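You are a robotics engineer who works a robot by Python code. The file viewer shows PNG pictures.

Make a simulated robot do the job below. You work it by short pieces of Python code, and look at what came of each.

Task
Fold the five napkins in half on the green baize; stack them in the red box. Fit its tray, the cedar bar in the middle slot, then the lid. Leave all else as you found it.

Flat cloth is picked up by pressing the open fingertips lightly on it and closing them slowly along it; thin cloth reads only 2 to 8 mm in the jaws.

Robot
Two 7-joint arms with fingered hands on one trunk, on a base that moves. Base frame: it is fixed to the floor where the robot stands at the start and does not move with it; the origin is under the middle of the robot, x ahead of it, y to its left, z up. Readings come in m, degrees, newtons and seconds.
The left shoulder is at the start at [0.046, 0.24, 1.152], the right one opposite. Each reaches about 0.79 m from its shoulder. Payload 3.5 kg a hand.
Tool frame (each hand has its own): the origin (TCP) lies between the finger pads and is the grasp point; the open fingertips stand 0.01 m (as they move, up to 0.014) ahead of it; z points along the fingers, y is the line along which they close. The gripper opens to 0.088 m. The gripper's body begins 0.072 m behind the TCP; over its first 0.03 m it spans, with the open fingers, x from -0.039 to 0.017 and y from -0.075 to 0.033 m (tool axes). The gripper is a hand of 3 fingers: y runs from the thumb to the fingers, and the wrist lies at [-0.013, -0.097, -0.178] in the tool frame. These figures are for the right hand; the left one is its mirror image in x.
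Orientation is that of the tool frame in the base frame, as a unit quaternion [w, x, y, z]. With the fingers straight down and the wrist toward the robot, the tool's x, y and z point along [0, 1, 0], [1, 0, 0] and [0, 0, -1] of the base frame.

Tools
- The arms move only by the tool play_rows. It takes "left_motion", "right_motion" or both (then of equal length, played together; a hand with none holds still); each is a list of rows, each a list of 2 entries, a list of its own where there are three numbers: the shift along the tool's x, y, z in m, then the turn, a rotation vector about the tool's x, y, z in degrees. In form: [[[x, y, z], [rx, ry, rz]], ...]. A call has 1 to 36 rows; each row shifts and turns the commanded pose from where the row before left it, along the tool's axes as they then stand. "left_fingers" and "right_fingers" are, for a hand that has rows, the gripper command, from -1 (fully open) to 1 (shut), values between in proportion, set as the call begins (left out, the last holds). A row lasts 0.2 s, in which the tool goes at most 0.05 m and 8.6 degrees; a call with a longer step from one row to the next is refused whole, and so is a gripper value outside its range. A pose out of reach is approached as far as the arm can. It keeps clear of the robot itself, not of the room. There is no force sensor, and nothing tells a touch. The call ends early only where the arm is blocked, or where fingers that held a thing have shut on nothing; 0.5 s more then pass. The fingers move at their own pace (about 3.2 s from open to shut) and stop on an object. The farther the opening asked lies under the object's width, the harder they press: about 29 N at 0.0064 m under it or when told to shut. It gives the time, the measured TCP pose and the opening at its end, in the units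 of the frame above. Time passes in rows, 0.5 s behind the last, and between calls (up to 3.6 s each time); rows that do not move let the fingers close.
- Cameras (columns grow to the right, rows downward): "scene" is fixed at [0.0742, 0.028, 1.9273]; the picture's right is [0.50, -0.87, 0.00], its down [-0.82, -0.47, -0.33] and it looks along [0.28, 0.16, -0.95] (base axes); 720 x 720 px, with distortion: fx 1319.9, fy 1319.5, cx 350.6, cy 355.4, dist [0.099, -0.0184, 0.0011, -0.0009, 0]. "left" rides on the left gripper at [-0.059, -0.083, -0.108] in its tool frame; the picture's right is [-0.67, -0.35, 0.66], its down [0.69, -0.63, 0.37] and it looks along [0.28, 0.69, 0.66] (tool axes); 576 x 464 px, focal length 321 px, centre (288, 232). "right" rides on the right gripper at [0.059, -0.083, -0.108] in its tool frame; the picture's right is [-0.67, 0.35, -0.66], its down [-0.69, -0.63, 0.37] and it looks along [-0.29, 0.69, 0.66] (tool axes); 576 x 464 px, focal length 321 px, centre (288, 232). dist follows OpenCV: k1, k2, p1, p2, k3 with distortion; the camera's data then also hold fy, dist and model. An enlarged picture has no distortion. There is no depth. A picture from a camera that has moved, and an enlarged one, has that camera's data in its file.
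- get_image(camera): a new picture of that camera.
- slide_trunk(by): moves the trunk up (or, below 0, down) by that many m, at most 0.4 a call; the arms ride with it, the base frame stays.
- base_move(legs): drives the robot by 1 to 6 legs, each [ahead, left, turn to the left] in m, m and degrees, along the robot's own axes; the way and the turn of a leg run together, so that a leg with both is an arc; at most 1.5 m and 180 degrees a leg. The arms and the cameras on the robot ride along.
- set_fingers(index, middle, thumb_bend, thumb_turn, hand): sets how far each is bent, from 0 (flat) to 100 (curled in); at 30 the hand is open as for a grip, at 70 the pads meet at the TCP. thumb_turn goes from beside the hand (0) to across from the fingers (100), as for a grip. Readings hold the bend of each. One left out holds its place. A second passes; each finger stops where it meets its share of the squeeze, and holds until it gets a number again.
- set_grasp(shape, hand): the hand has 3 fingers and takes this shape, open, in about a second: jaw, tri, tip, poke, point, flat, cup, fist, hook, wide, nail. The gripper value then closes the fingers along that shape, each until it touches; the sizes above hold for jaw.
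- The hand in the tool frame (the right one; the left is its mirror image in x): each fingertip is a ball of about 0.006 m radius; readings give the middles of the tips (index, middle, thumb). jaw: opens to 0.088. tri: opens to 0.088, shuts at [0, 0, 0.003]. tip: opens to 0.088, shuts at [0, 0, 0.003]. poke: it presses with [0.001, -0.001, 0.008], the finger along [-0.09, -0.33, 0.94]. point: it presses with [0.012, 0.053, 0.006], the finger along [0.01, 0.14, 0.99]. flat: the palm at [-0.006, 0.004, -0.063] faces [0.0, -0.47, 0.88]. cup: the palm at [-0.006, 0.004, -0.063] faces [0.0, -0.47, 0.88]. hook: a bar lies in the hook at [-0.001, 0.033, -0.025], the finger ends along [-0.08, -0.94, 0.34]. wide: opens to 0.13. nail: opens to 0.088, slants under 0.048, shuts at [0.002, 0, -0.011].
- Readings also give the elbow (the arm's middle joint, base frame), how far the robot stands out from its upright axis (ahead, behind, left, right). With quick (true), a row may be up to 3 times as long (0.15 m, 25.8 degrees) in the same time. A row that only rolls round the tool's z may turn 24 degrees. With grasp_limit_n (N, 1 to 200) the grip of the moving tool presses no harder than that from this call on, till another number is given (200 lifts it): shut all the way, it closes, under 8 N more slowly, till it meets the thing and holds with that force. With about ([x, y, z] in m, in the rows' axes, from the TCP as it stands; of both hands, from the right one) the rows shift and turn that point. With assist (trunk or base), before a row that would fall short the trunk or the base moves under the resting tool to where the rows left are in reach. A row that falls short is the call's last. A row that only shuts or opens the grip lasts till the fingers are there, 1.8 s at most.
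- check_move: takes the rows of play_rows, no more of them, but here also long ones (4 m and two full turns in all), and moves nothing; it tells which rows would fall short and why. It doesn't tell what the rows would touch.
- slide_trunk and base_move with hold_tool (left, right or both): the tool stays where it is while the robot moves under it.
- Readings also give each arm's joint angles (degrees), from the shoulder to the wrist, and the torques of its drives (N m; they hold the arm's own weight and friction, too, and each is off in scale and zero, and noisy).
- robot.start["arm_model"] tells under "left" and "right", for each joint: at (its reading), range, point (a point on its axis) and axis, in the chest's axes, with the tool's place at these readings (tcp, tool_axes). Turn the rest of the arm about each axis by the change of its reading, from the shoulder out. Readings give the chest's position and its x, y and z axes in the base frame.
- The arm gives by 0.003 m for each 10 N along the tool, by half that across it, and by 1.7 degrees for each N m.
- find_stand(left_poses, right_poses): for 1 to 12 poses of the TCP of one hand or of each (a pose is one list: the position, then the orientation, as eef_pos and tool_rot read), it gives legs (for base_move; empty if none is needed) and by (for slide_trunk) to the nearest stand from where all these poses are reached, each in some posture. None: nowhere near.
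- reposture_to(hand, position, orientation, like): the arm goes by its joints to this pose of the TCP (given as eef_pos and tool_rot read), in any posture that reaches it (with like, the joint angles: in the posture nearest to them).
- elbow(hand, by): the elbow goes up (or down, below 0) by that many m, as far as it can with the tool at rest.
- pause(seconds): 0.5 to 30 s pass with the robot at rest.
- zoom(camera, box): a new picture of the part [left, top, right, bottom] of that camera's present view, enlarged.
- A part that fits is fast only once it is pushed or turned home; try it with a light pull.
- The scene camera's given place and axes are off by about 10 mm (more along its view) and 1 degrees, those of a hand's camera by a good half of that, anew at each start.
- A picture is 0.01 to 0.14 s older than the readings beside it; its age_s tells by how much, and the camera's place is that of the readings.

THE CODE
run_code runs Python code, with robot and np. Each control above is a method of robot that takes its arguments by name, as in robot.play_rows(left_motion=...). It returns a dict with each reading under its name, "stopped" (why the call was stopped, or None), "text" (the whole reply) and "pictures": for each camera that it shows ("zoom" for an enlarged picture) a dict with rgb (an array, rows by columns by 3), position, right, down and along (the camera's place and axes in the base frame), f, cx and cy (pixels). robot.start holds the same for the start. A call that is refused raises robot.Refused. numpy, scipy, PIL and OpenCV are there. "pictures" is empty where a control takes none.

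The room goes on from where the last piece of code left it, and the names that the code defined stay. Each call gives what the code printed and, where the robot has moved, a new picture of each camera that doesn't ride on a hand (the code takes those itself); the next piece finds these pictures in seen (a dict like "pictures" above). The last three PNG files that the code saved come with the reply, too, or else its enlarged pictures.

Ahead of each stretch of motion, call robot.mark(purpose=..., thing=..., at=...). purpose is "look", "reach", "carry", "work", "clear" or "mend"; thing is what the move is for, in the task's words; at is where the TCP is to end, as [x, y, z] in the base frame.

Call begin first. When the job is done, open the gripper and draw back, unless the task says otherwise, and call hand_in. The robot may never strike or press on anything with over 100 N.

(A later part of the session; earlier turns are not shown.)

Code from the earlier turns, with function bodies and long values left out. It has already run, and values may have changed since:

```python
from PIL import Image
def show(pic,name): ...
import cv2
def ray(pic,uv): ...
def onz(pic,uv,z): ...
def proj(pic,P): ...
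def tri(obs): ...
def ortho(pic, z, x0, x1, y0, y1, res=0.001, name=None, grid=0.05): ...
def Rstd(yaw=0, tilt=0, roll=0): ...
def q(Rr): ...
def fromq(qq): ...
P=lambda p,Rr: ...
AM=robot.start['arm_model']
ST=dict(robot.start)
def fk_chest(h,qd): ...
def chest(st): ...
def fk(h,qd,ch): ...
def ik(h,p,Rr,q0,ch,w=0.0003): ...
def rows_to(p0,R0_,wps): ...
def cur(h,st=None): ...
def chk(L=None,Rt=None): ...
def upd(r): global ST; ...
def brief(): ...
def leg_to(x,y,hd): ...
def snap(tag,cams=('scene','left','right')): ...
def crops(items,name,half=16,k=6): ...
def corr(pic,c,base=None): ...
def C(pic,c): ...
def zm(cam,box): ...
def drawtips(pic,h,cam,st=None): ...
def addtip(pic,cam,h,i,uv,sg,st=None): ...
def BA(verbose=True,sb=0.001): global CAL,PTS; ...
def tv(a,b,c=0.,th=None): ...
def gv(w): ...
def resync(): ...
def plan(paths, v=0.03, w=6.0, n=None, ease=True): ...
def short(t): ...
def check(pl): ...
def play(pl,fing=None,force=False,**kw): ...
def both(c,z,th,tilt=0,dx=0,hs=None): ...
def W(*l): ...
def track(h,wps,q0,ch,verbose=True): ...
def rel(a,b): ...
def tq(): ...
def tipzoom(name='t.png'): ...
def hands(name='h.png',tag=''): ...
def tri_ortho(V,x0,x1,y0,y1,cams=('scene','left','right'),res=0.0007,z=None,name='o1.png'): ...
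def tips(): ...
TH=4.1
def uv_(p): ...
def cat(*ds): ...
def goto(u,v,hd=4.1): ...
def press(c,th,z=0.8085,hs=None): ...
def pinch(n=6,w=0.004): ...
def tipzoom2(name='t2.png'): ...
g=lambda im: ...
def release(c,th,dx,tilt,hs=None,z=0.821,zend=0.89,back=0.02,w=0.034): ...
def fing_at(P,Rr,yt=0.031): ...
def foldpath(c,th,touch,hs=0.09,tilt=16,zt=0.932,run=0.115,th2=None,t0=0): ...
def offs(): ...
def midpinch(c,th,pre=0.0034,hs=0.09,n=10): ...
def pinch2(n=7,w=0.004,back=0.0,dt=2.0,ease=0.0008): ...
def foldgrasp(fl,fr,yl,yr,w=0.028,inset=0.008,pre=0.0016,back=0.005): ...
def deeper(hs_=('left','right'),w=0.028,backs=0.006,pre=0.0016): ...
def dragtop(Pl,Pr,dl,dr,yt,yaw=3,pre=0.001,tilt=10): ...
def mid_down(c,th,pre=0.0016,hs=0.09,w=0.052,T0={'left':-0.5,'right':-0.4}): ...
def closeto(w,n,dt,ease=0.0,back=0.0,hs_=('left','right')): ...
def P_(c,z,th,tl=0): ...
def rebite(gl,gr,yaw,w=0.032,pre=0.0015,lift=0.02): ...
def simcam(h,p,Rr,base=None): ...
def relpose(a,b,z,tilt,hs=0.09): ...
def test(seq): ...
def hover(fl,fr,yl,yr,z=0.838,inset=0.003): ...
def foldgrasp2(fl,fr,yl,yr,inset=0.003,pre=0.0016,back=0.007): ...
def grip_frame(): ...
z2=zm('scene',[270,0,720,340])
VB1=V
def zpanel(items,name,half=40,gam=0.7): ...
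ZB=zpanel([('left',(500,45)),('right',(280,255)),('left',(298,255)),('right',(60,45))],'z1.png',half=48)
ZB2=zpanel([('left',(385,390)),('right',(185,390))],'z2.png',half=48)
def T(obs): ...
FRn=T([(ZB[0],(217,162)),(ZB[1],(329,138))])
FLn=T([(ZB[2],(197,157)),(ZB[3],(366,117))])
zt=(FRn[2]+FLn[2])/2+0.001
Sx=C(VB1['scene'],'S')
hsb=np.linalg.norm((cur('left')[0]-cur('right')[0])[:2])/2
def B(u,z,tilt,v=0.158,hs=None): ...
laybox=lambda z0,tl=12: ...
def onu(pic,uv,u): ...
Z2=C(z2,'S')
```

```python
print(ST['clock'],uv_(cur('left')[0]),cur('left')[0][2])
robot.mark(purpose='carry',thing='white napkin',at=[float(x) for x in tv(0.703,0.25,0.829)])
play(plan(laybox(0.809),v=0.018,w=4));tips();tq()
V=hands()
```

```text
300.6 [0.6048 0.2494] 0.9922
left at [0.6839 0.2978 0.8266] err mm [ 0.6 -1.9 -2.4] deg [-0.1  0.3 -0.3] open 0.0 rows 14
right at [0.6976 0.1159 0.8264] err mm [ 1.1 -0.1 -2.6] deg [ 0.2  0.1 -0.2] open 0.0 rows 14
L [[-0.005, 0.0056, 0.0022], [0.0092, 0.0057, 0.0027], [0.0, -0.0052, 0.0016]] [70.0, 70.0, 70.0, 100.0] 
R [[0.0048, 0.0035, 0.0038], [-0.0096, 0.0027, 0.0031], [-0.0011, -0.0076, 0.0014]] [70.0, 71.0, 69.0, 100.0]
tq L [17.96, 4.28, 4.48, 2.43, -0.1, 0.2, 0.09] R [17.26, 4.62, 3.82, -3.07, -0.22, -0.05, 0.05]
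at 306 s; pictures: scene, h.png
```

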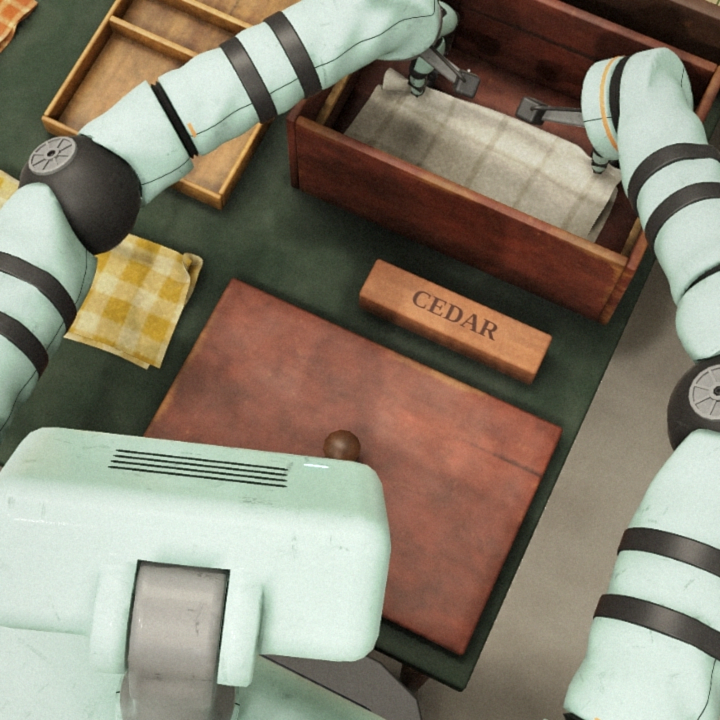

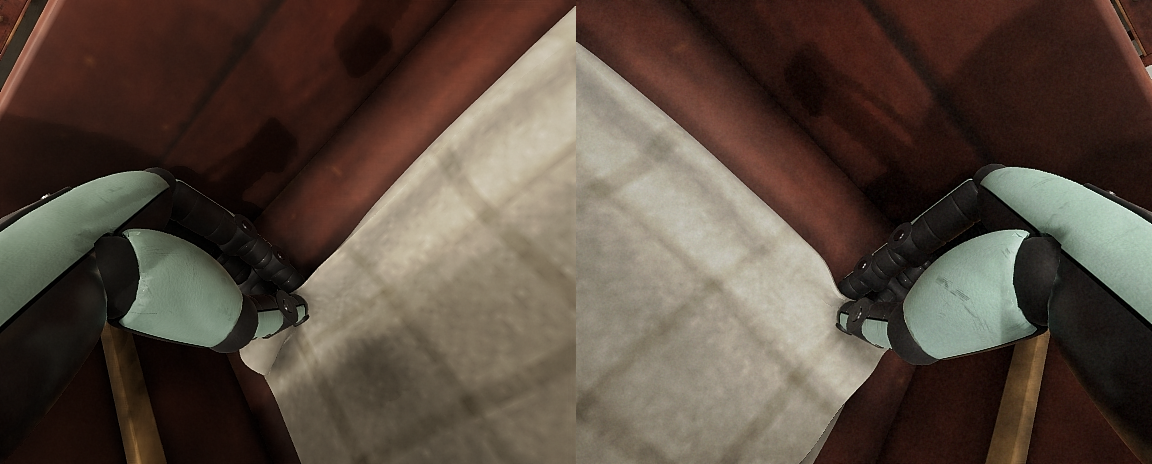

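```python
def releasebox(u,z,tl,v=0.158,w=0.032,end=(0.64,0.975)):
    a=B(u,z,tl,v)
    pl=plan(W(B(u+0.004,z+0.005,0.7*tl,v),B(u+0.007,z+0.024,0.25*tl,v),B(u-0.012,z+0.07,0,v),B(end[0],end[1],0,v)),v=0.019,w=4)
    play({h:[a[h]]*3+pl[h] for h in pl},fing=gv(w))
robot.mark(purpose='clear',thing='white napkin',at=[float(x) for x in tv(0.64,0.25,0.975)])
releasebox(0.703,0.829,12)
def orthouv(pic,z,u0,u1,v0,v1,res=0.0006,grid=0.05,gam=0.75):
    us=np.arange(u1,u0,-res);vs=np.arange(v1,v0,-res);U,Vv=np.meshgrid(us,vs,indexing='ij');t=np.radians(TH)
    P=np.stack([(U*np.cos(t)-Vv*np.sin(t)).ravel(),(U*np.sin(t)+Vv*np.cos(t)).ravel(),np.full(U.size,z)],1)
    m=proj(pic,P).astype(np.float32).reshape(U.shape+(2,))
    im=cv2.remap(np.ascontiguousarray(pic['rgb']),m[...,0],m[...,1],cv2.INTER_CUBIC);im=np.clip(255*(im/255.)**gam,0,255).astype(np.uint8);ov=im.copy()
    for x in np.arange(np.ceil(u0/grid)*grid,u1,grid):
        r=int(round((u1-x)/res));cv2.line(ov,(0,r),(im.shape[1],r),(0,255,255),1)
        for k in (im,ov): cv2.putText(k,'%.2f'%x,(2,r-2),0,0.4,(255,255,255),1)
    for y in np.arange(np.ceil(v0/grid)*grid,v1,grid):
        c=int(round((v1-y)/res));cv2.line(ov,(c,0),(c,im.shape[0]),(0,255,255),1)
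        for k in (im,ov): cv2.putText(k,'%.2f'%y,(c+2,12),0,0.4,(255,255,255),1)
    return cv2.addWeighted(im,0.7,ov,0.3,0)
def ouv(V,z,u0,u1,v0,v1,cams=('left','right'),res=0.0006,name='o1.png'):
    Image.fromarray(np.hstack([orthouv(C(V[c],c),z,u0,u1,v0,v1,res) for c in cams])).save(name)
V=hands();ouv(V,0.812,0.55,0.78,-0.01,0.33)
```

```text
left at [0.6214 0.2944 0.973 ] err mm [ 0.9 -0.8 -2. ] deg [ 0.1  0.1 -0.2] open 0.0308 rows 15
right at [0.635  0.1122 0.9725] err mm [ 1.4  0.7 -2.5] deg [ 0.4  0.1 -0.2] open 0.0315 rows 15
at 310 s; pictures: scene, h.png, o1.png
```

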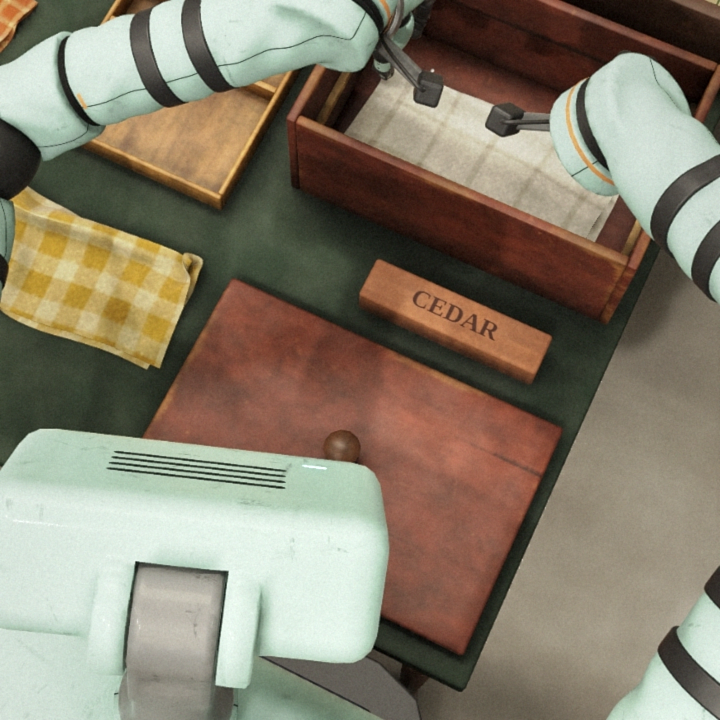

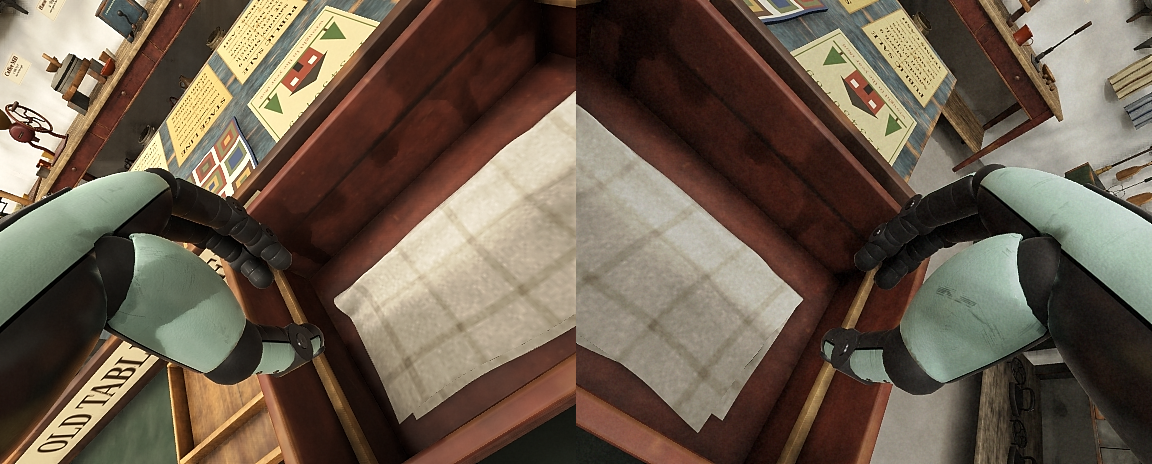

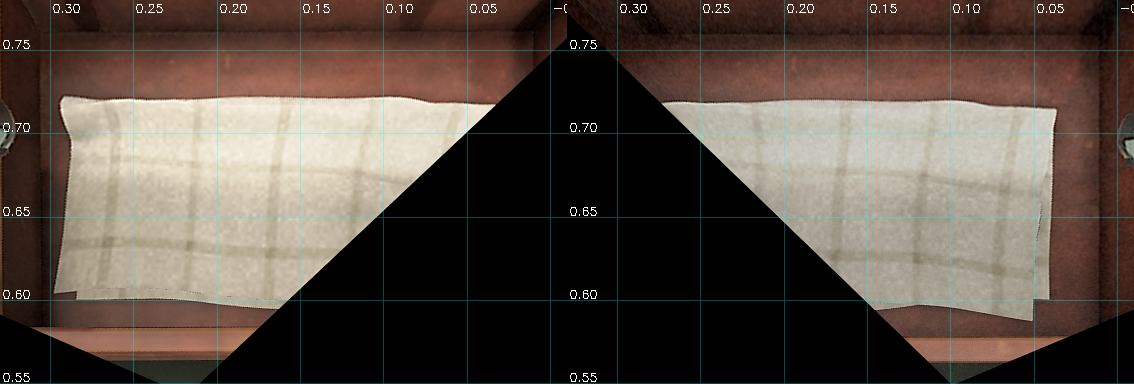

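```python
for a in (0.46,0.50,0.55,0.67):
  for b in (0.02,0.06):
    print(a,b,test([relpose(a+0.02,b,0.90,0),relpose(a,b,0.81,-1),relpose(a-0.01,b,0.90,1),relpose(a*0.6+0.4*0.6,0.02,0.99,0),relpose(0.605,0.02,1.08,0)])[:330])
print(ST['left_joint angles'],ST['right_joint angles'],np.array(AM['right']['range']).tolist(),np.array(AM['left']['range']).tolist())
Vs=snap('s',('scene',));Image.fromarray(orthouv(C(Vs['scene'],'scene'),0.804,0.30,0.52,0.32,0.62,0.0005)).save('o1.png')
```

```text
0.46 0.02 every row is in reach
0.46 0.06 every row is in reach
0.5 0.02 every row is in reach
0.5 0.06 every row is in reach
0.55 0.02 every row is in reach
0.55 0.06 every row is in reach
0.67 0.02 every row is in reach
0.67 0.06 every row is in reach
[86.7, 43.2, -42.6, 90.1, 87.1, -113.9, 90.0] [131.0, 45.5, -110.8, 86.6, -110.4, 63.3, -124.0] [[-66.0, 170.0], [-23.0, 147.0], [-147.0, 147.0], [2.0, 144.0], [-164.0, 164.0], [-164.0, 164.0], [-172.0, 172.0]] [[-66.0, 170.0], [-23.0, 147.0], [-147.0, 147.0], [2.0, 144.0], [-164.0, 164.0], [-164.0, 164.0], [-172.0, 172.0]]
at 310 s; pictures: scene, o1.png
```

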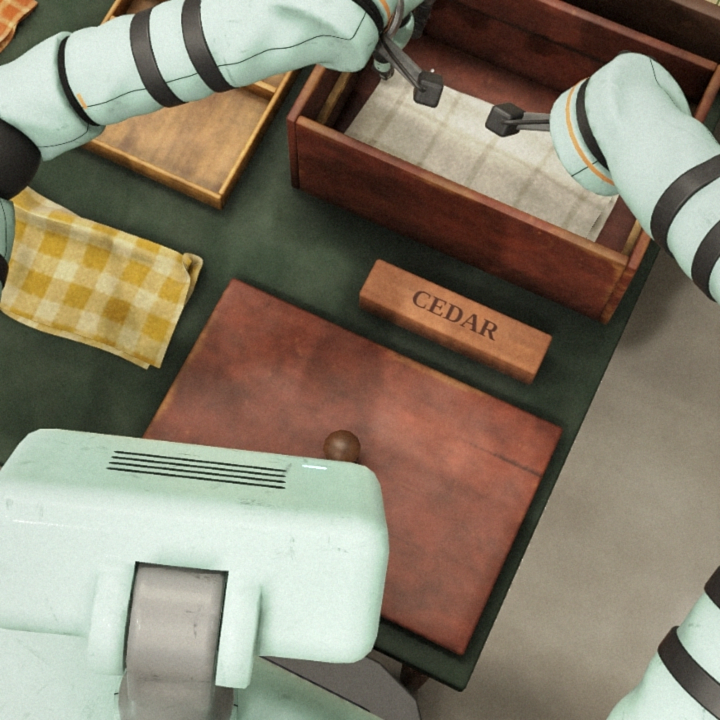

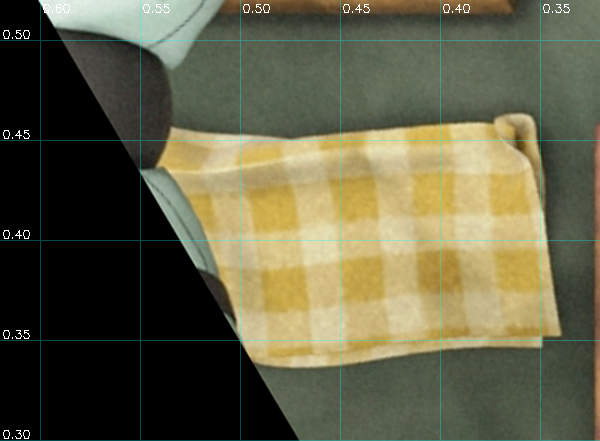

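```python
NAME='yellow napkin'
robot.mark(purpose='reach',thing=NAME,at=[float(x) for x in tv(0.435,0.562,0.865)])
goto(-0.05,0.44)
def H(u,v,z,tilt=0,th=4.1,hs=0.09): return both(tv(u,v),z,th,tilt,0,hs)
play(plan(W(H(0.50,0.468,0.93),H(0.435,0.472,0.868)),v=0.028,w=4),fing=gv(0.022))
print(ST['left_elbow'],ST['right_elbow'],uv_(ST['left_elbow']),ST['left_joint angles'],ST['right_joint angles']);tips()
V=hands();ouv(V,0.804,0.32,0.53,0.31,0.63,res=0.00055);VY=V
```

```text
base [-0.0798, 0.4374, 4.2] [-0.0483  0.442 ]
left at [0.3949 0.591  0.8682] err mm [ 1.2 -0.7  0.2] deg [ 0.1  0.2 -0.2] open 0.0201 rows 8
right at [0.4059 0.4112 0.8678] err mm [-0.7 -0.9 -0.2] deg [ 0.2  0.  -0.2] open 0.0205 rows 8
[0.226, 0.869, 0.992] [0.305, 0.164, 1.224] [0.2876 0.8506] [70.4, 54.4, -51.1, 130.4, 85.0, -120.7, 120.4] [130.3, 45.7, -115.6, 125.0, -141.0, 72.2, -81.5]
L [[-0.0053, 0.0171, 0.0036], [0.0089, 0.0171, 0.0032], [-0.0003, -0.018, 0.0025]] [60.0, 60.0, 61.0, 100.0] 
R [[0.0045, 0.0166, 0.0027], [-0.0092, 0.0166, 0.0033], [0.0008, -0.0179, 0.0033]] [61.0, 60.0, 61.0, 100.0]
at 315 s; pictures: scene, h.png, o1.png
```

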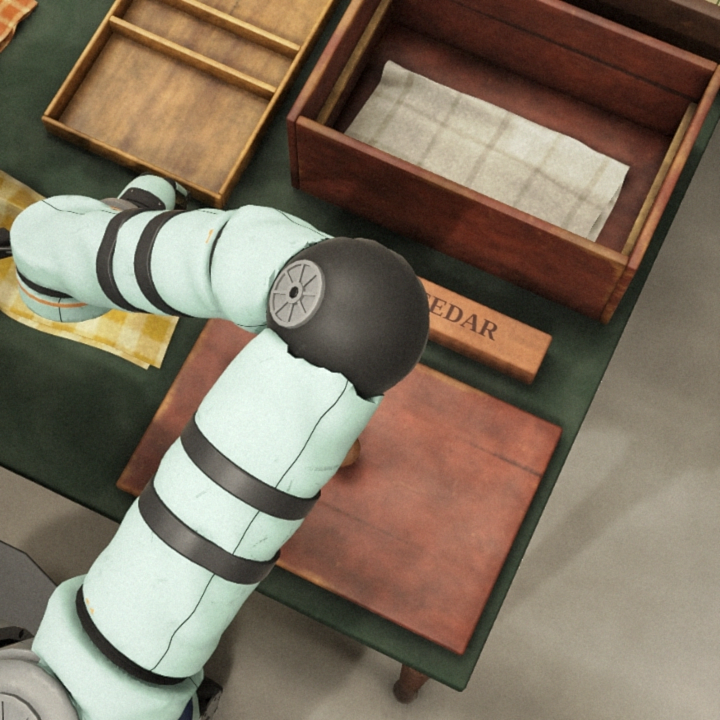

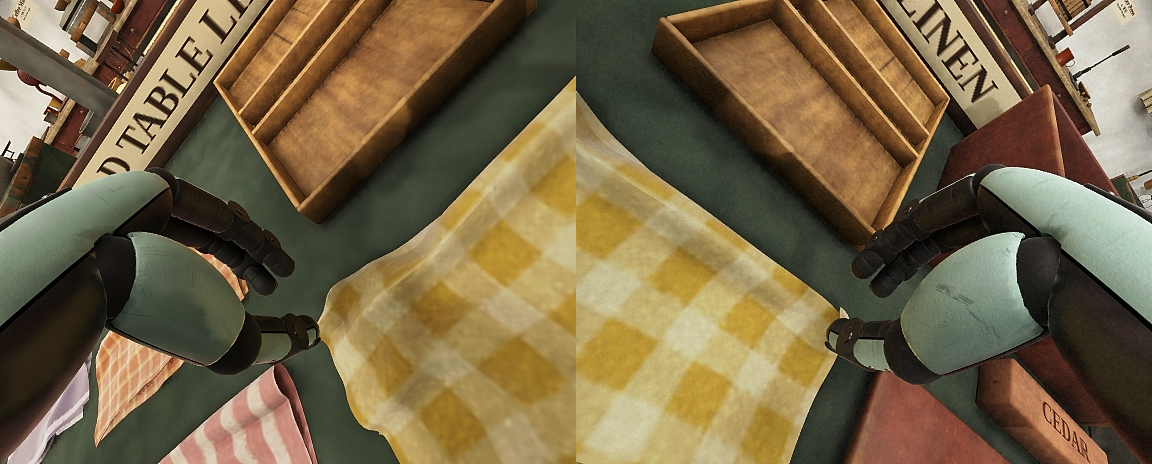

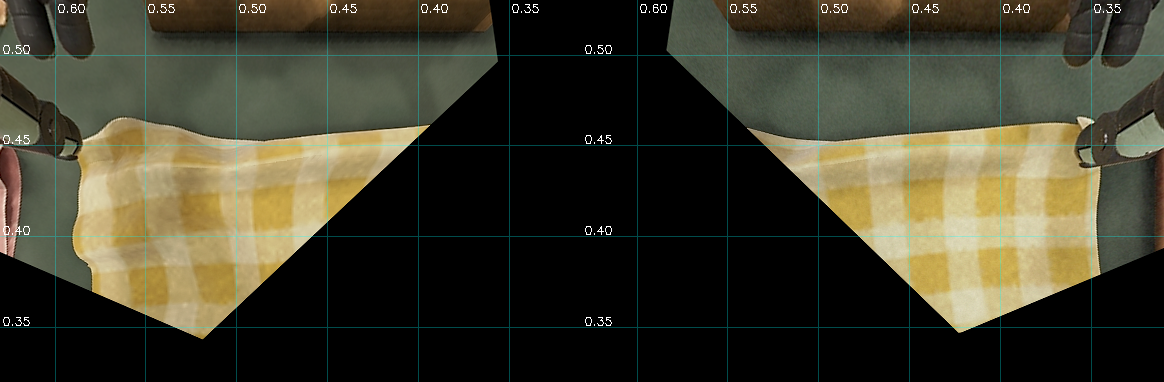

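```python
Zy=zpanel([('left',(380,290)),('right',(200,290))],'z1.png',half=80,gam=0.9)
ZT1=zpanel([('left',(300,170)),('right',(120,50)),('left',(510,45)),('right',(300,190))],'z2.png',half=70,gam=0.7)
ZT1b=zpanel([('left',(260,70)),('right',(330,100))],'z3.png',half=70,gam=0.7)
```

```text
at 315 s; pictures: z1.png, z2.png, z3.png
```

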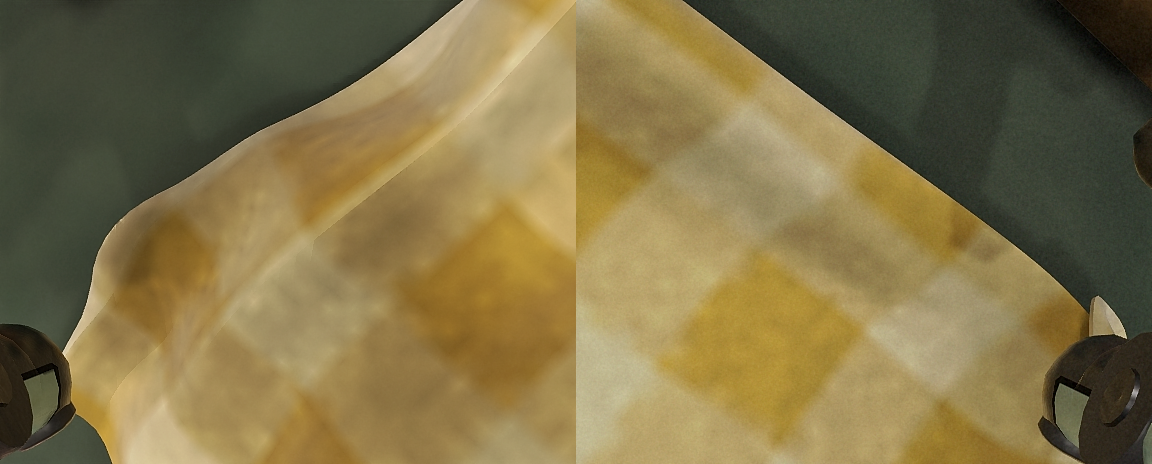

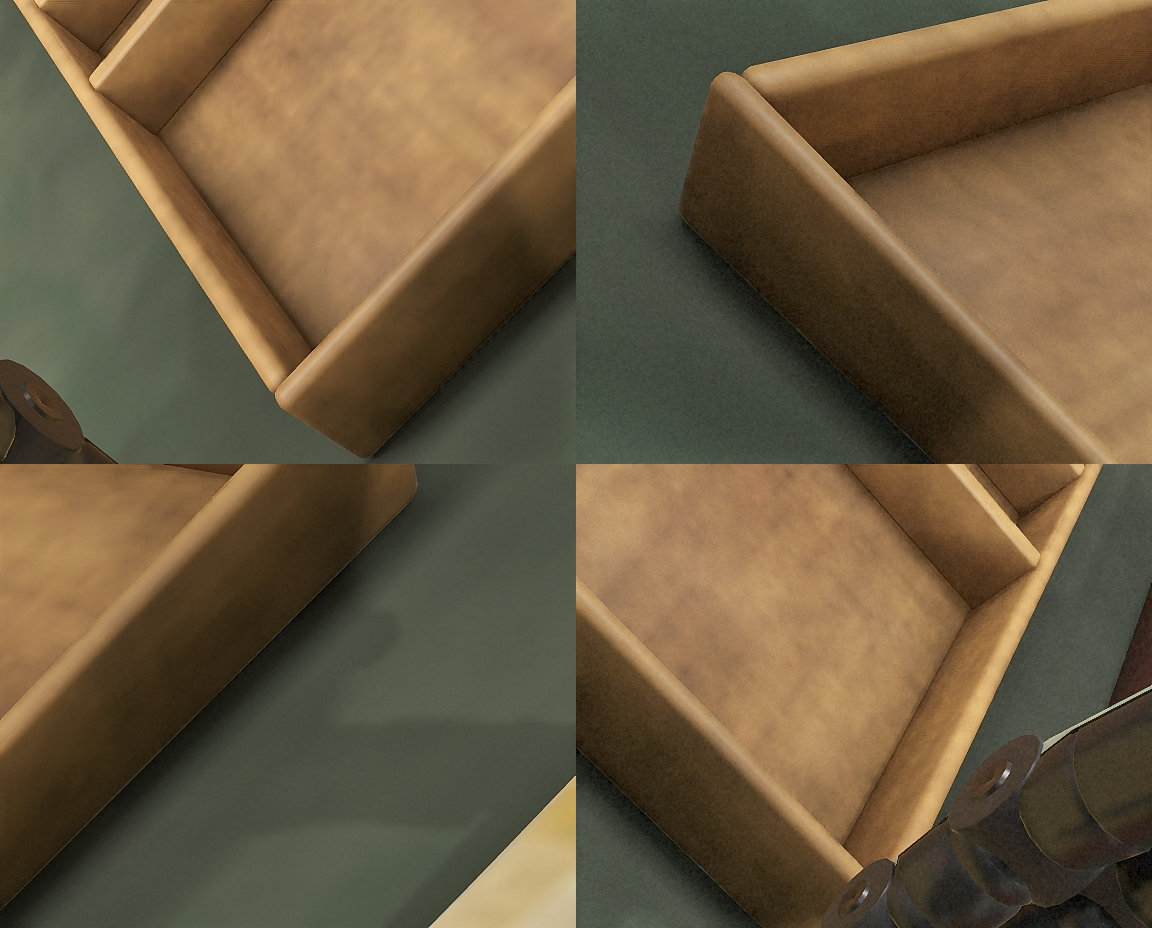

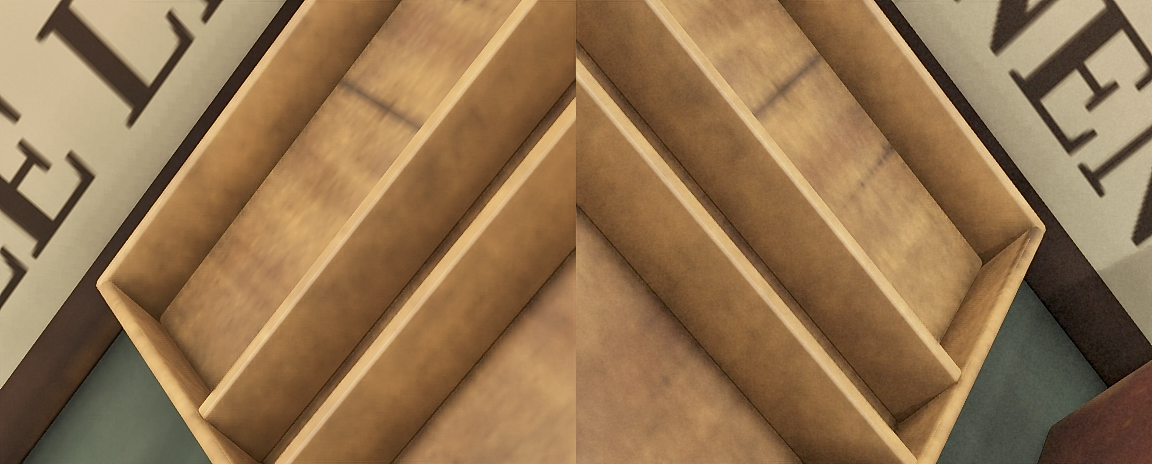

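```python
robot.mark(purpose='reach',thing=NAME,at=[float(x) for x in tv(0.44,0.556,0.811)])
def fg(fl,fr,yl=4.1,yr=4.1,inset=0.005,pre=0.0016,back=0.010,n=6):
    o=offs()
    G={'left':(tv(fl[0],fl[1],0.811-pre)-tv(inset,0,0,yl)-o['left'],Rstd(yl,-1)),'right':(tv(fr[0],fr[1],0.811-pre)-tv(inset,0,0,yr)-o['right'],Rstd(yr,-0.7))}
    U={h:(G[h][0]+[0,0,0.022],G[h][1]) for h in G}
    play(plan(W(U,G),v=0.014,w=4));tq()
    tipzoom2('t0.png')
    pinch2(n=n,back=back);tipzoom2()
fg((0.455,0.557),(0.455,0.378))
V=hands()
```

```text
left at [0.4078 0.5872 0.8119] err mm [-0.  -1.2  2.7] deg [0.2 0.1 0.2] open 0.0205 rows 6
right at [0.4219 0.4089 0.8115] err mm [-0.6 -1.2  1.9] deg [-0.1  0.1  0.2] open 0.0209 rows 6
tq L [10.1, 2.95, 4.01, 0.57, 0.14, 0.09, 0.01] R [9.87, 2.73, 3.24, -0.82, 0.01, -0.02, 0.09]
left at [0.3987 0.5869 0.8109] err mm [ 0.8 -0.8  0.9] deg [0.  0.2 0. ] open 0.0023 rows 6
right at [0.4122 0.408  0.8114] err mm [-0.3 -1.4  1. ] deg [0.2 0.1 0.2] open 0.0023 rows 6
L [[-0.005, 0.0055, 0.0032], [0.0096, 0.0031, 0.0034], [-0.0001, -0.0056, 0.0012]] [70.0, 71.0, 67.0, 100.0] 
R [[0.0047, 0.0074, 0.0036], [-0.011, 0.0072, 0.0028], [0.0001, -0.0053, 0.0019]] [68.0, 69.0, 72.0, 100.0]
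at 320 s; pictures: scene, t0.png, t2.png, h.png
```

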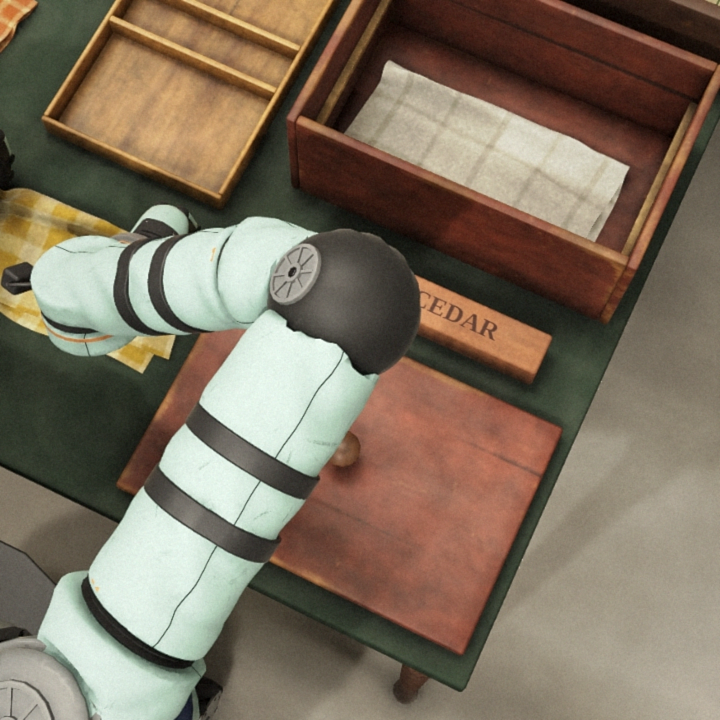

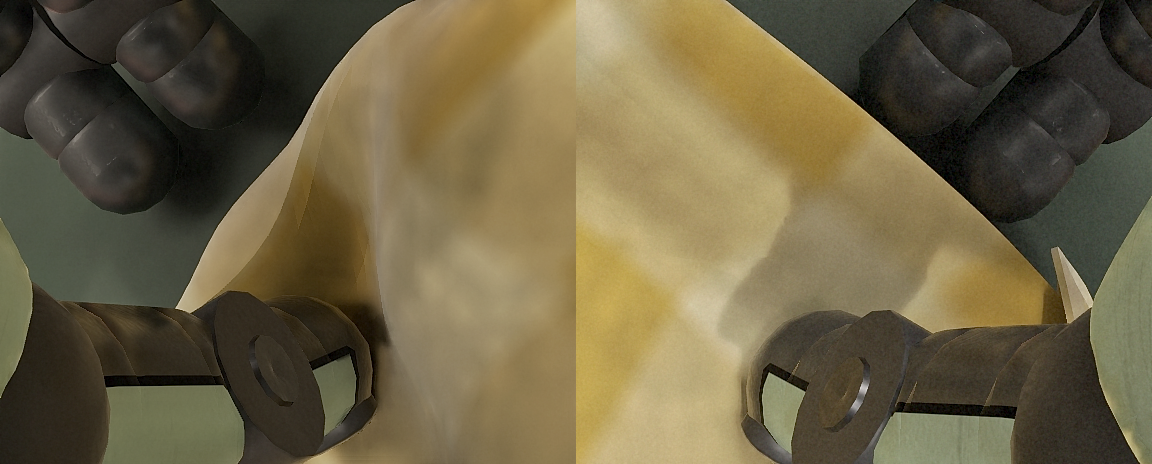

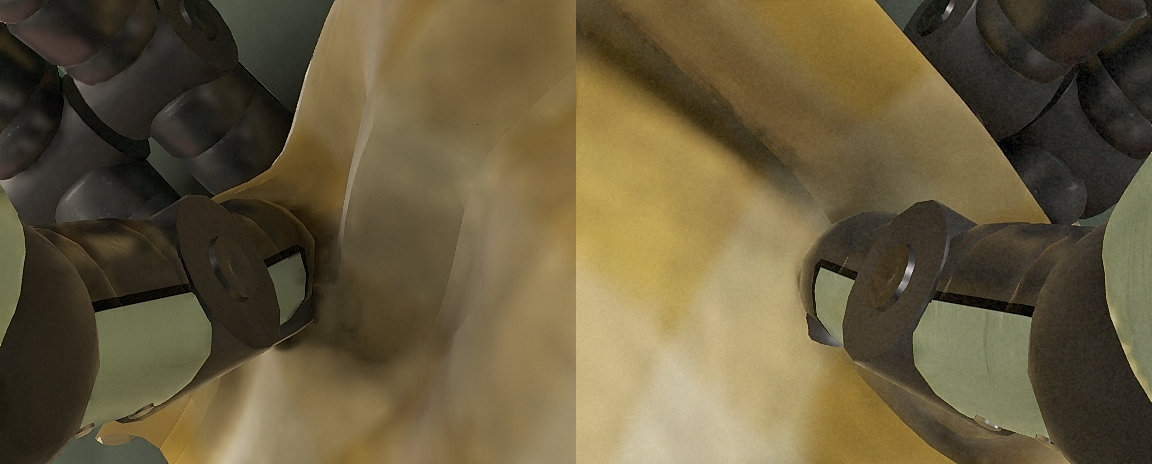

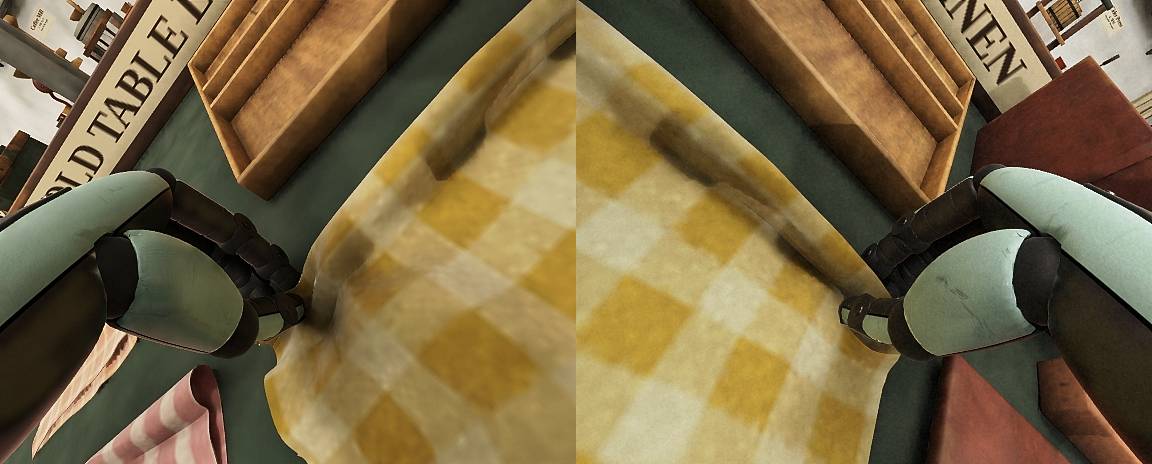

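```python
def liftcarry(name,a=0.606,b=0.02,z=1.078):
    global hsb
    c,hsg,thg=grip_frame();bh=ST['robot x, y, heading'][2];print(uv_(c),hsg,thg)
    hsb=hsg+0.001
    carry=relpose(a,b,z,0,hsb);cc=(carry['left'][0]+carry['right'][0])/2
    path=W(both(c,0.835,thg,0,-0.004,hsg),both(c*0.92+cc*0.08,0.90,(thg+bh)/2,0,-0.024,hsg+0.0005),both(c*0.65+cc*0.35,0.98,bh,0,-0.01,hsb),carry)
    pl=plan(path,v=0.025,w=4)
    robot.mark(purpose='carry',thing=name,at=[float(x) for x in carry['left'][0]])
    play(pl);tips();print(ST['left_joint angles'],ST['right_joint angles'],ST['left_elbow'],ST['right_elbow'],ST['stands out'])
    V=hands();tipzoom2();return V
V=liftcarry(NAME)
```

```text
[0.4398 0.4683] 0.08944179108485441 4.703006109348918
left at [0.5169 0.5901 1.0781] err mm [ 0.4 -1.7  0.1] deg [0.2 0.  0.3] open 0.0 rows 15
right at [0.5298 0.41   1.0783] err mm [ 0.1 -1.4  0.3] deg [-0.2 -0.   0.3] open 0.0 rows 15
L [[-0.0051, 0.0058, 0.003], [0.0096, 0.0031, 0.0034], [0.0006, -0.0067, 0.002]] [70.0, 71.0, 69.0, 100.0] 
R [[0.0049, 0.0055, 0.0032], [-0.0106, 0.0057, 0.0042], [0.0002, -0.0072, 0.0025]] [70.0, 70.0, 70.0, 100.0]
[98.3, 46.1, -40.5, 91.5, 105.9, -130.3, 101.4] [142.2, 50.1, -108.1, 88.3, -103.6, 74.5, -134.8] [0.282, 0.799, 1.107] [0.266, 0.154, 1.281] [0.65, 0.25, 0.42, 0.38]
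at 323 s; pictures: scene, h.png, t2.png
```

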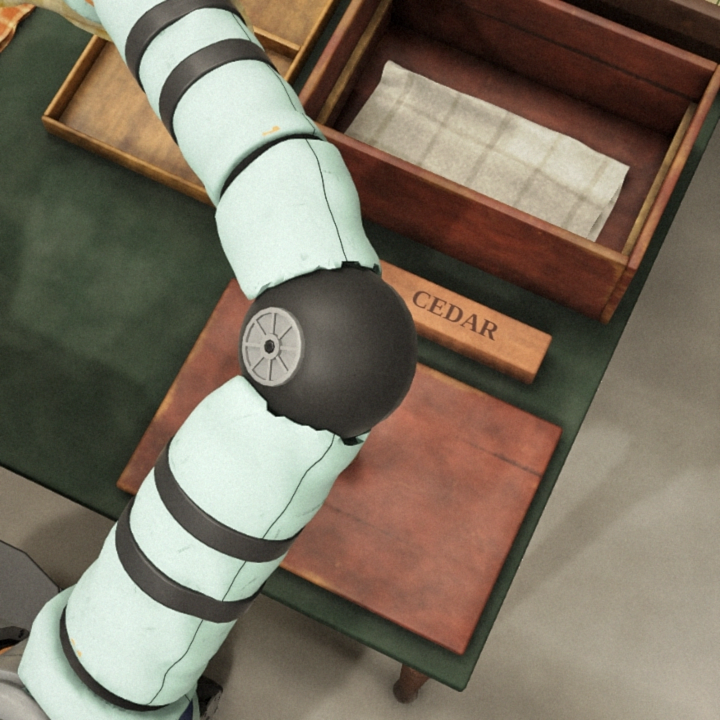

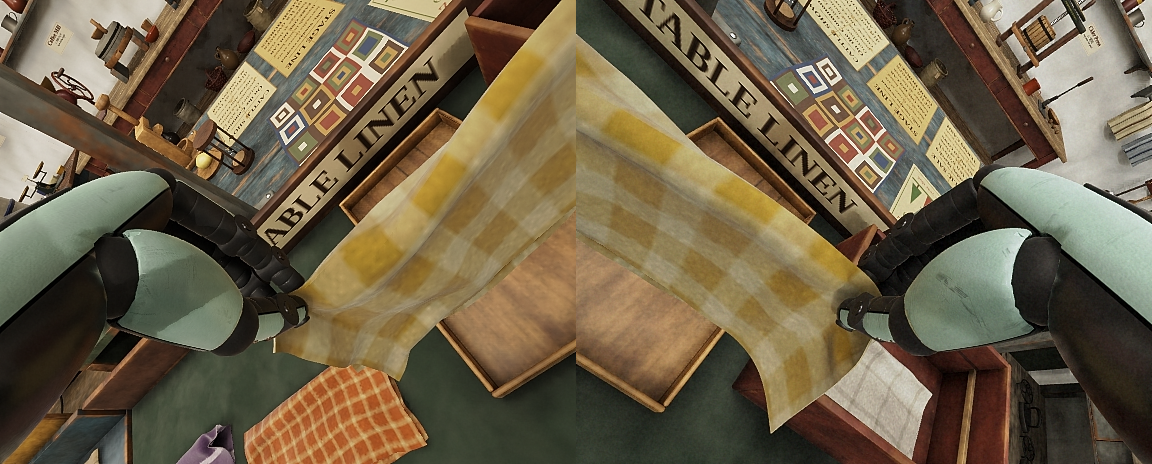

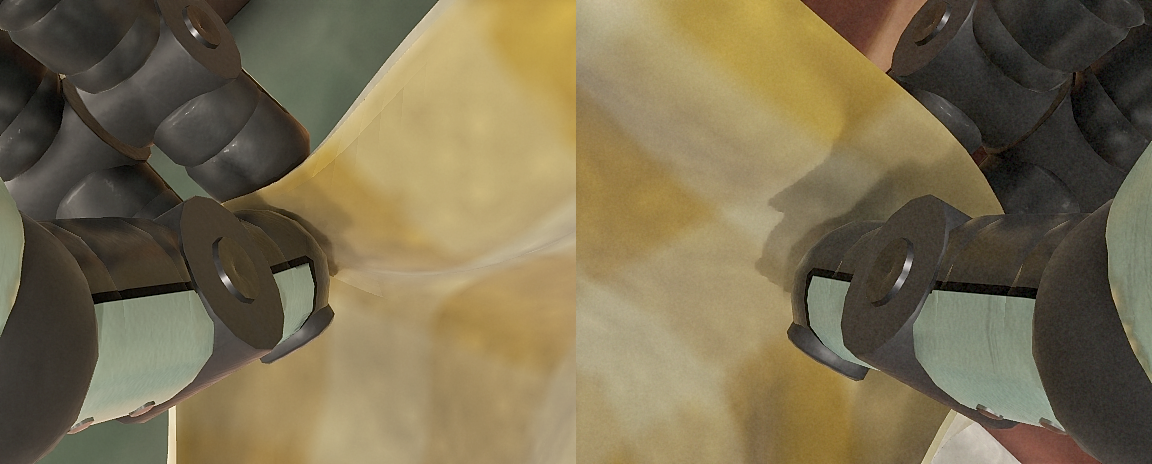

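```python
robot.mark(purpose='carry',thing=NAME,at=[float(x) for x in tv(0.606,0.248,1.078)])
r=goto(0.0,0.138);print(uv_(cur('left')[0]),uv_(cur('right')[0]),cur('left')[0][2])
V=snap('box2');Image.fromarray(np.hstack([V['left']['rgb'],V['right']['rgb']])).save('h.png')
zs=zm('scene',[300,0,660,280]);show(zs,'z1.png')
```

```text
base [-0.0122, 0.1322, 4.4] [-0.0027  0.1327]
[0.6069 0.2424] [0.6058 0.0616] 1.078
at 326 s; pictures: scene, h.png, z1.png
```

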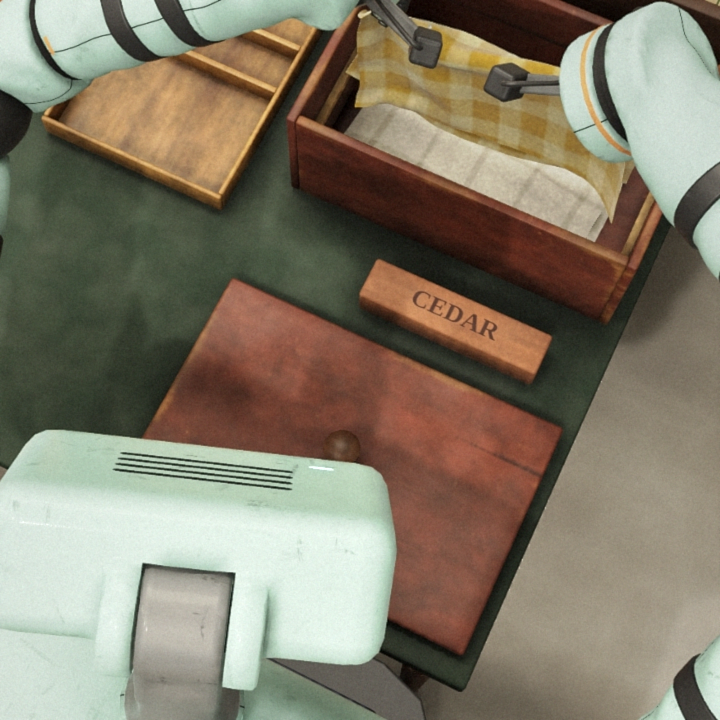

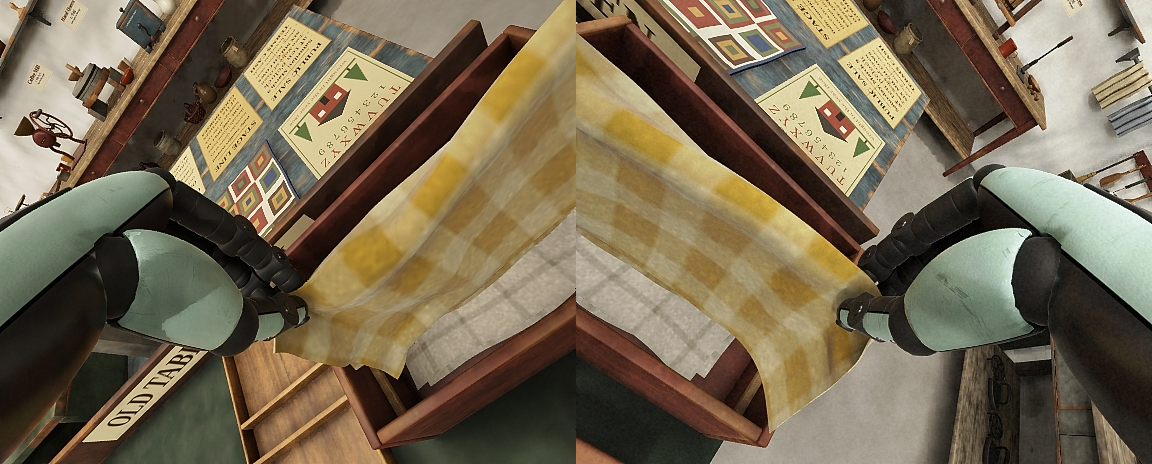

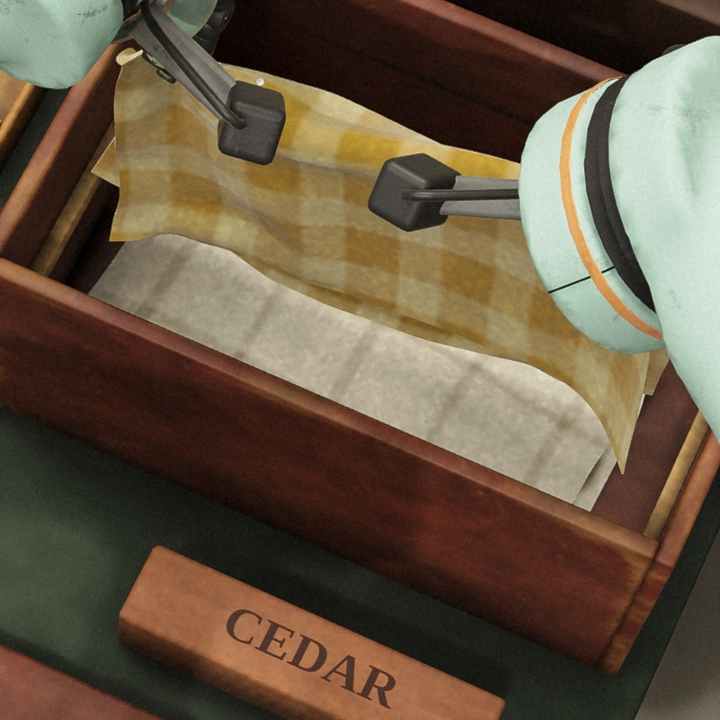

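```python
Sx=C(V['scene'],'scene');Lx=C(V['left'],'left');Rx=C(V['right'],'right')
T([(Rx,(196,432)),(Sx,(612,222))]);T([(Lx,(398,378)),(Sx,(355,107))]);T([(Lx,(500,272)),(Rx,(40,258)),(Sx,(470,140))])
for uv in [(346,72),(627,183)]: print([ (z,uv_(onz(Sx,uv,z)).round(3)) for z in (0.955,0.965)])
```

```text
u,v,z [0.5621 0.0315 0.9929] [0.0002, 0.0002]
u,v,z [0.5868 0.2613 0.9531] [0.0005, 0.0005]
u,v,z [0.6038 0.1632 0.9439] [0.0016, 0.004, 0.0025]
[(0.955, array([0.612, 0.282])), (0.965, array([0.607, 0.28 ]))]
[(0.955, array([0.619, 0.034])), (0.965, array([0.614, 0.034]))]
at 326 s; pictures: none, as the robot has not moved
```

```python
def laypath(z0,v,uin=0.606,tl=12,uend=0.703):
    return W(B(uin,1.045,0,v),B(uin-0.001,0.995,0,v),B(0.603,z0+0.142,1,v),B(0.608,z0+0.122,2,v),B(0.646,z0+0.079,6,v),B(0.682,z0+0.042,10,v),B(uend,z0+0.02,tl,v))
robot.mark(purpose='carry',thing=NAME,at=[float(x) for x in tv(0.703,0.246,0.837)])
play(plan(laypath(0.817,0.156,0.627),v=0.02,w=4));tips()
V=hands()
```

```text
left at [0.6837 0.2979 0.8368] err mm [ 0.1  1.8 -0.2] deg [ 0.2 -0.   0. ] open 0.0 rows 17
right at [0.6966 0.1172 0.8374] err mm [0.1 1.5 0.4] deg [-0.   0.   0.2] open 0.0 rows 17
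L [[-0.0051, 0.0058, 0.003], [0.0096, 0.0031, 0.0034], [0.0006, -0.0067, 0.002]] [70.0, 71.0, 69.0, 100.0] 
R [[0.0049, 0.0055, 0.0032], [-0.0106, 0.0057, 0.0042], [0.0002, -0.0072, 0.0025]] [70.0, 70.0, 70.0, 100.0]
at 330 s; pictures: scene, h.png
```

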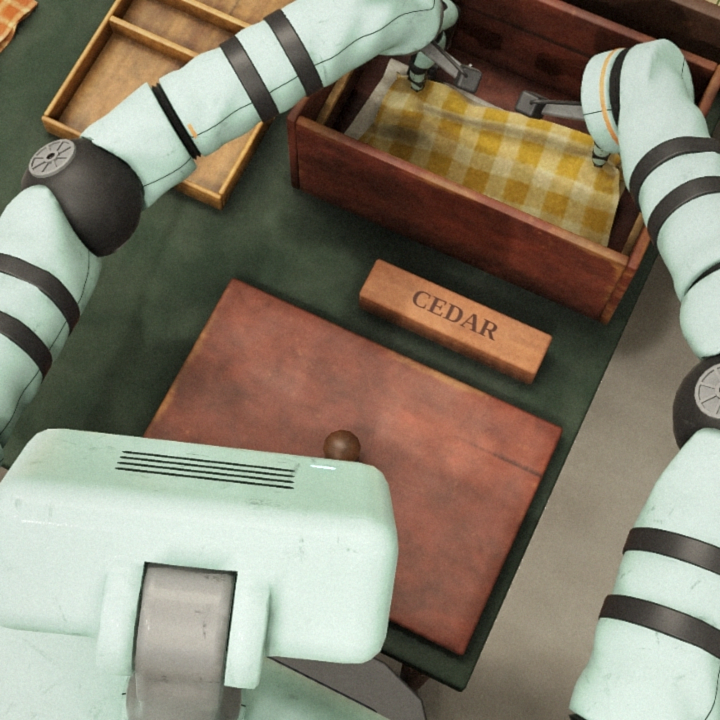

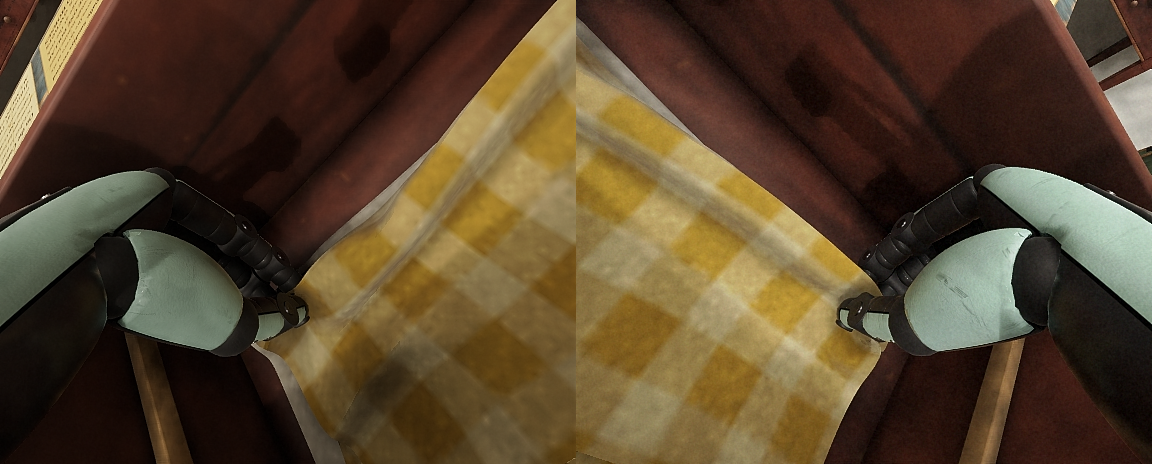

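```python
robot.mark(purpose='clear',thing=NAME,at=[float(x) for x in tv(0.64,0.246,0.975)])
releasebox(0.703,0.837,12,v=0.156,w=0.034)
V=hands();ouv(V,0.818,0.55,0.78,-0.01,0.33)
```

```text
left at [0.6209 0.2933 0.9745] err mm [ 0.2  1.7 -0.5] deg [ 0.  -0.2  0.2] open 0.0342 rows 14
right at [0.6338 0.1124 0.975 ] err mm [0.1 1.3 0. ] deg [0.2 0.1 0.1] open 0.0357 rows 14
at 334 s; pictures: scene, h.png, o1.png
```

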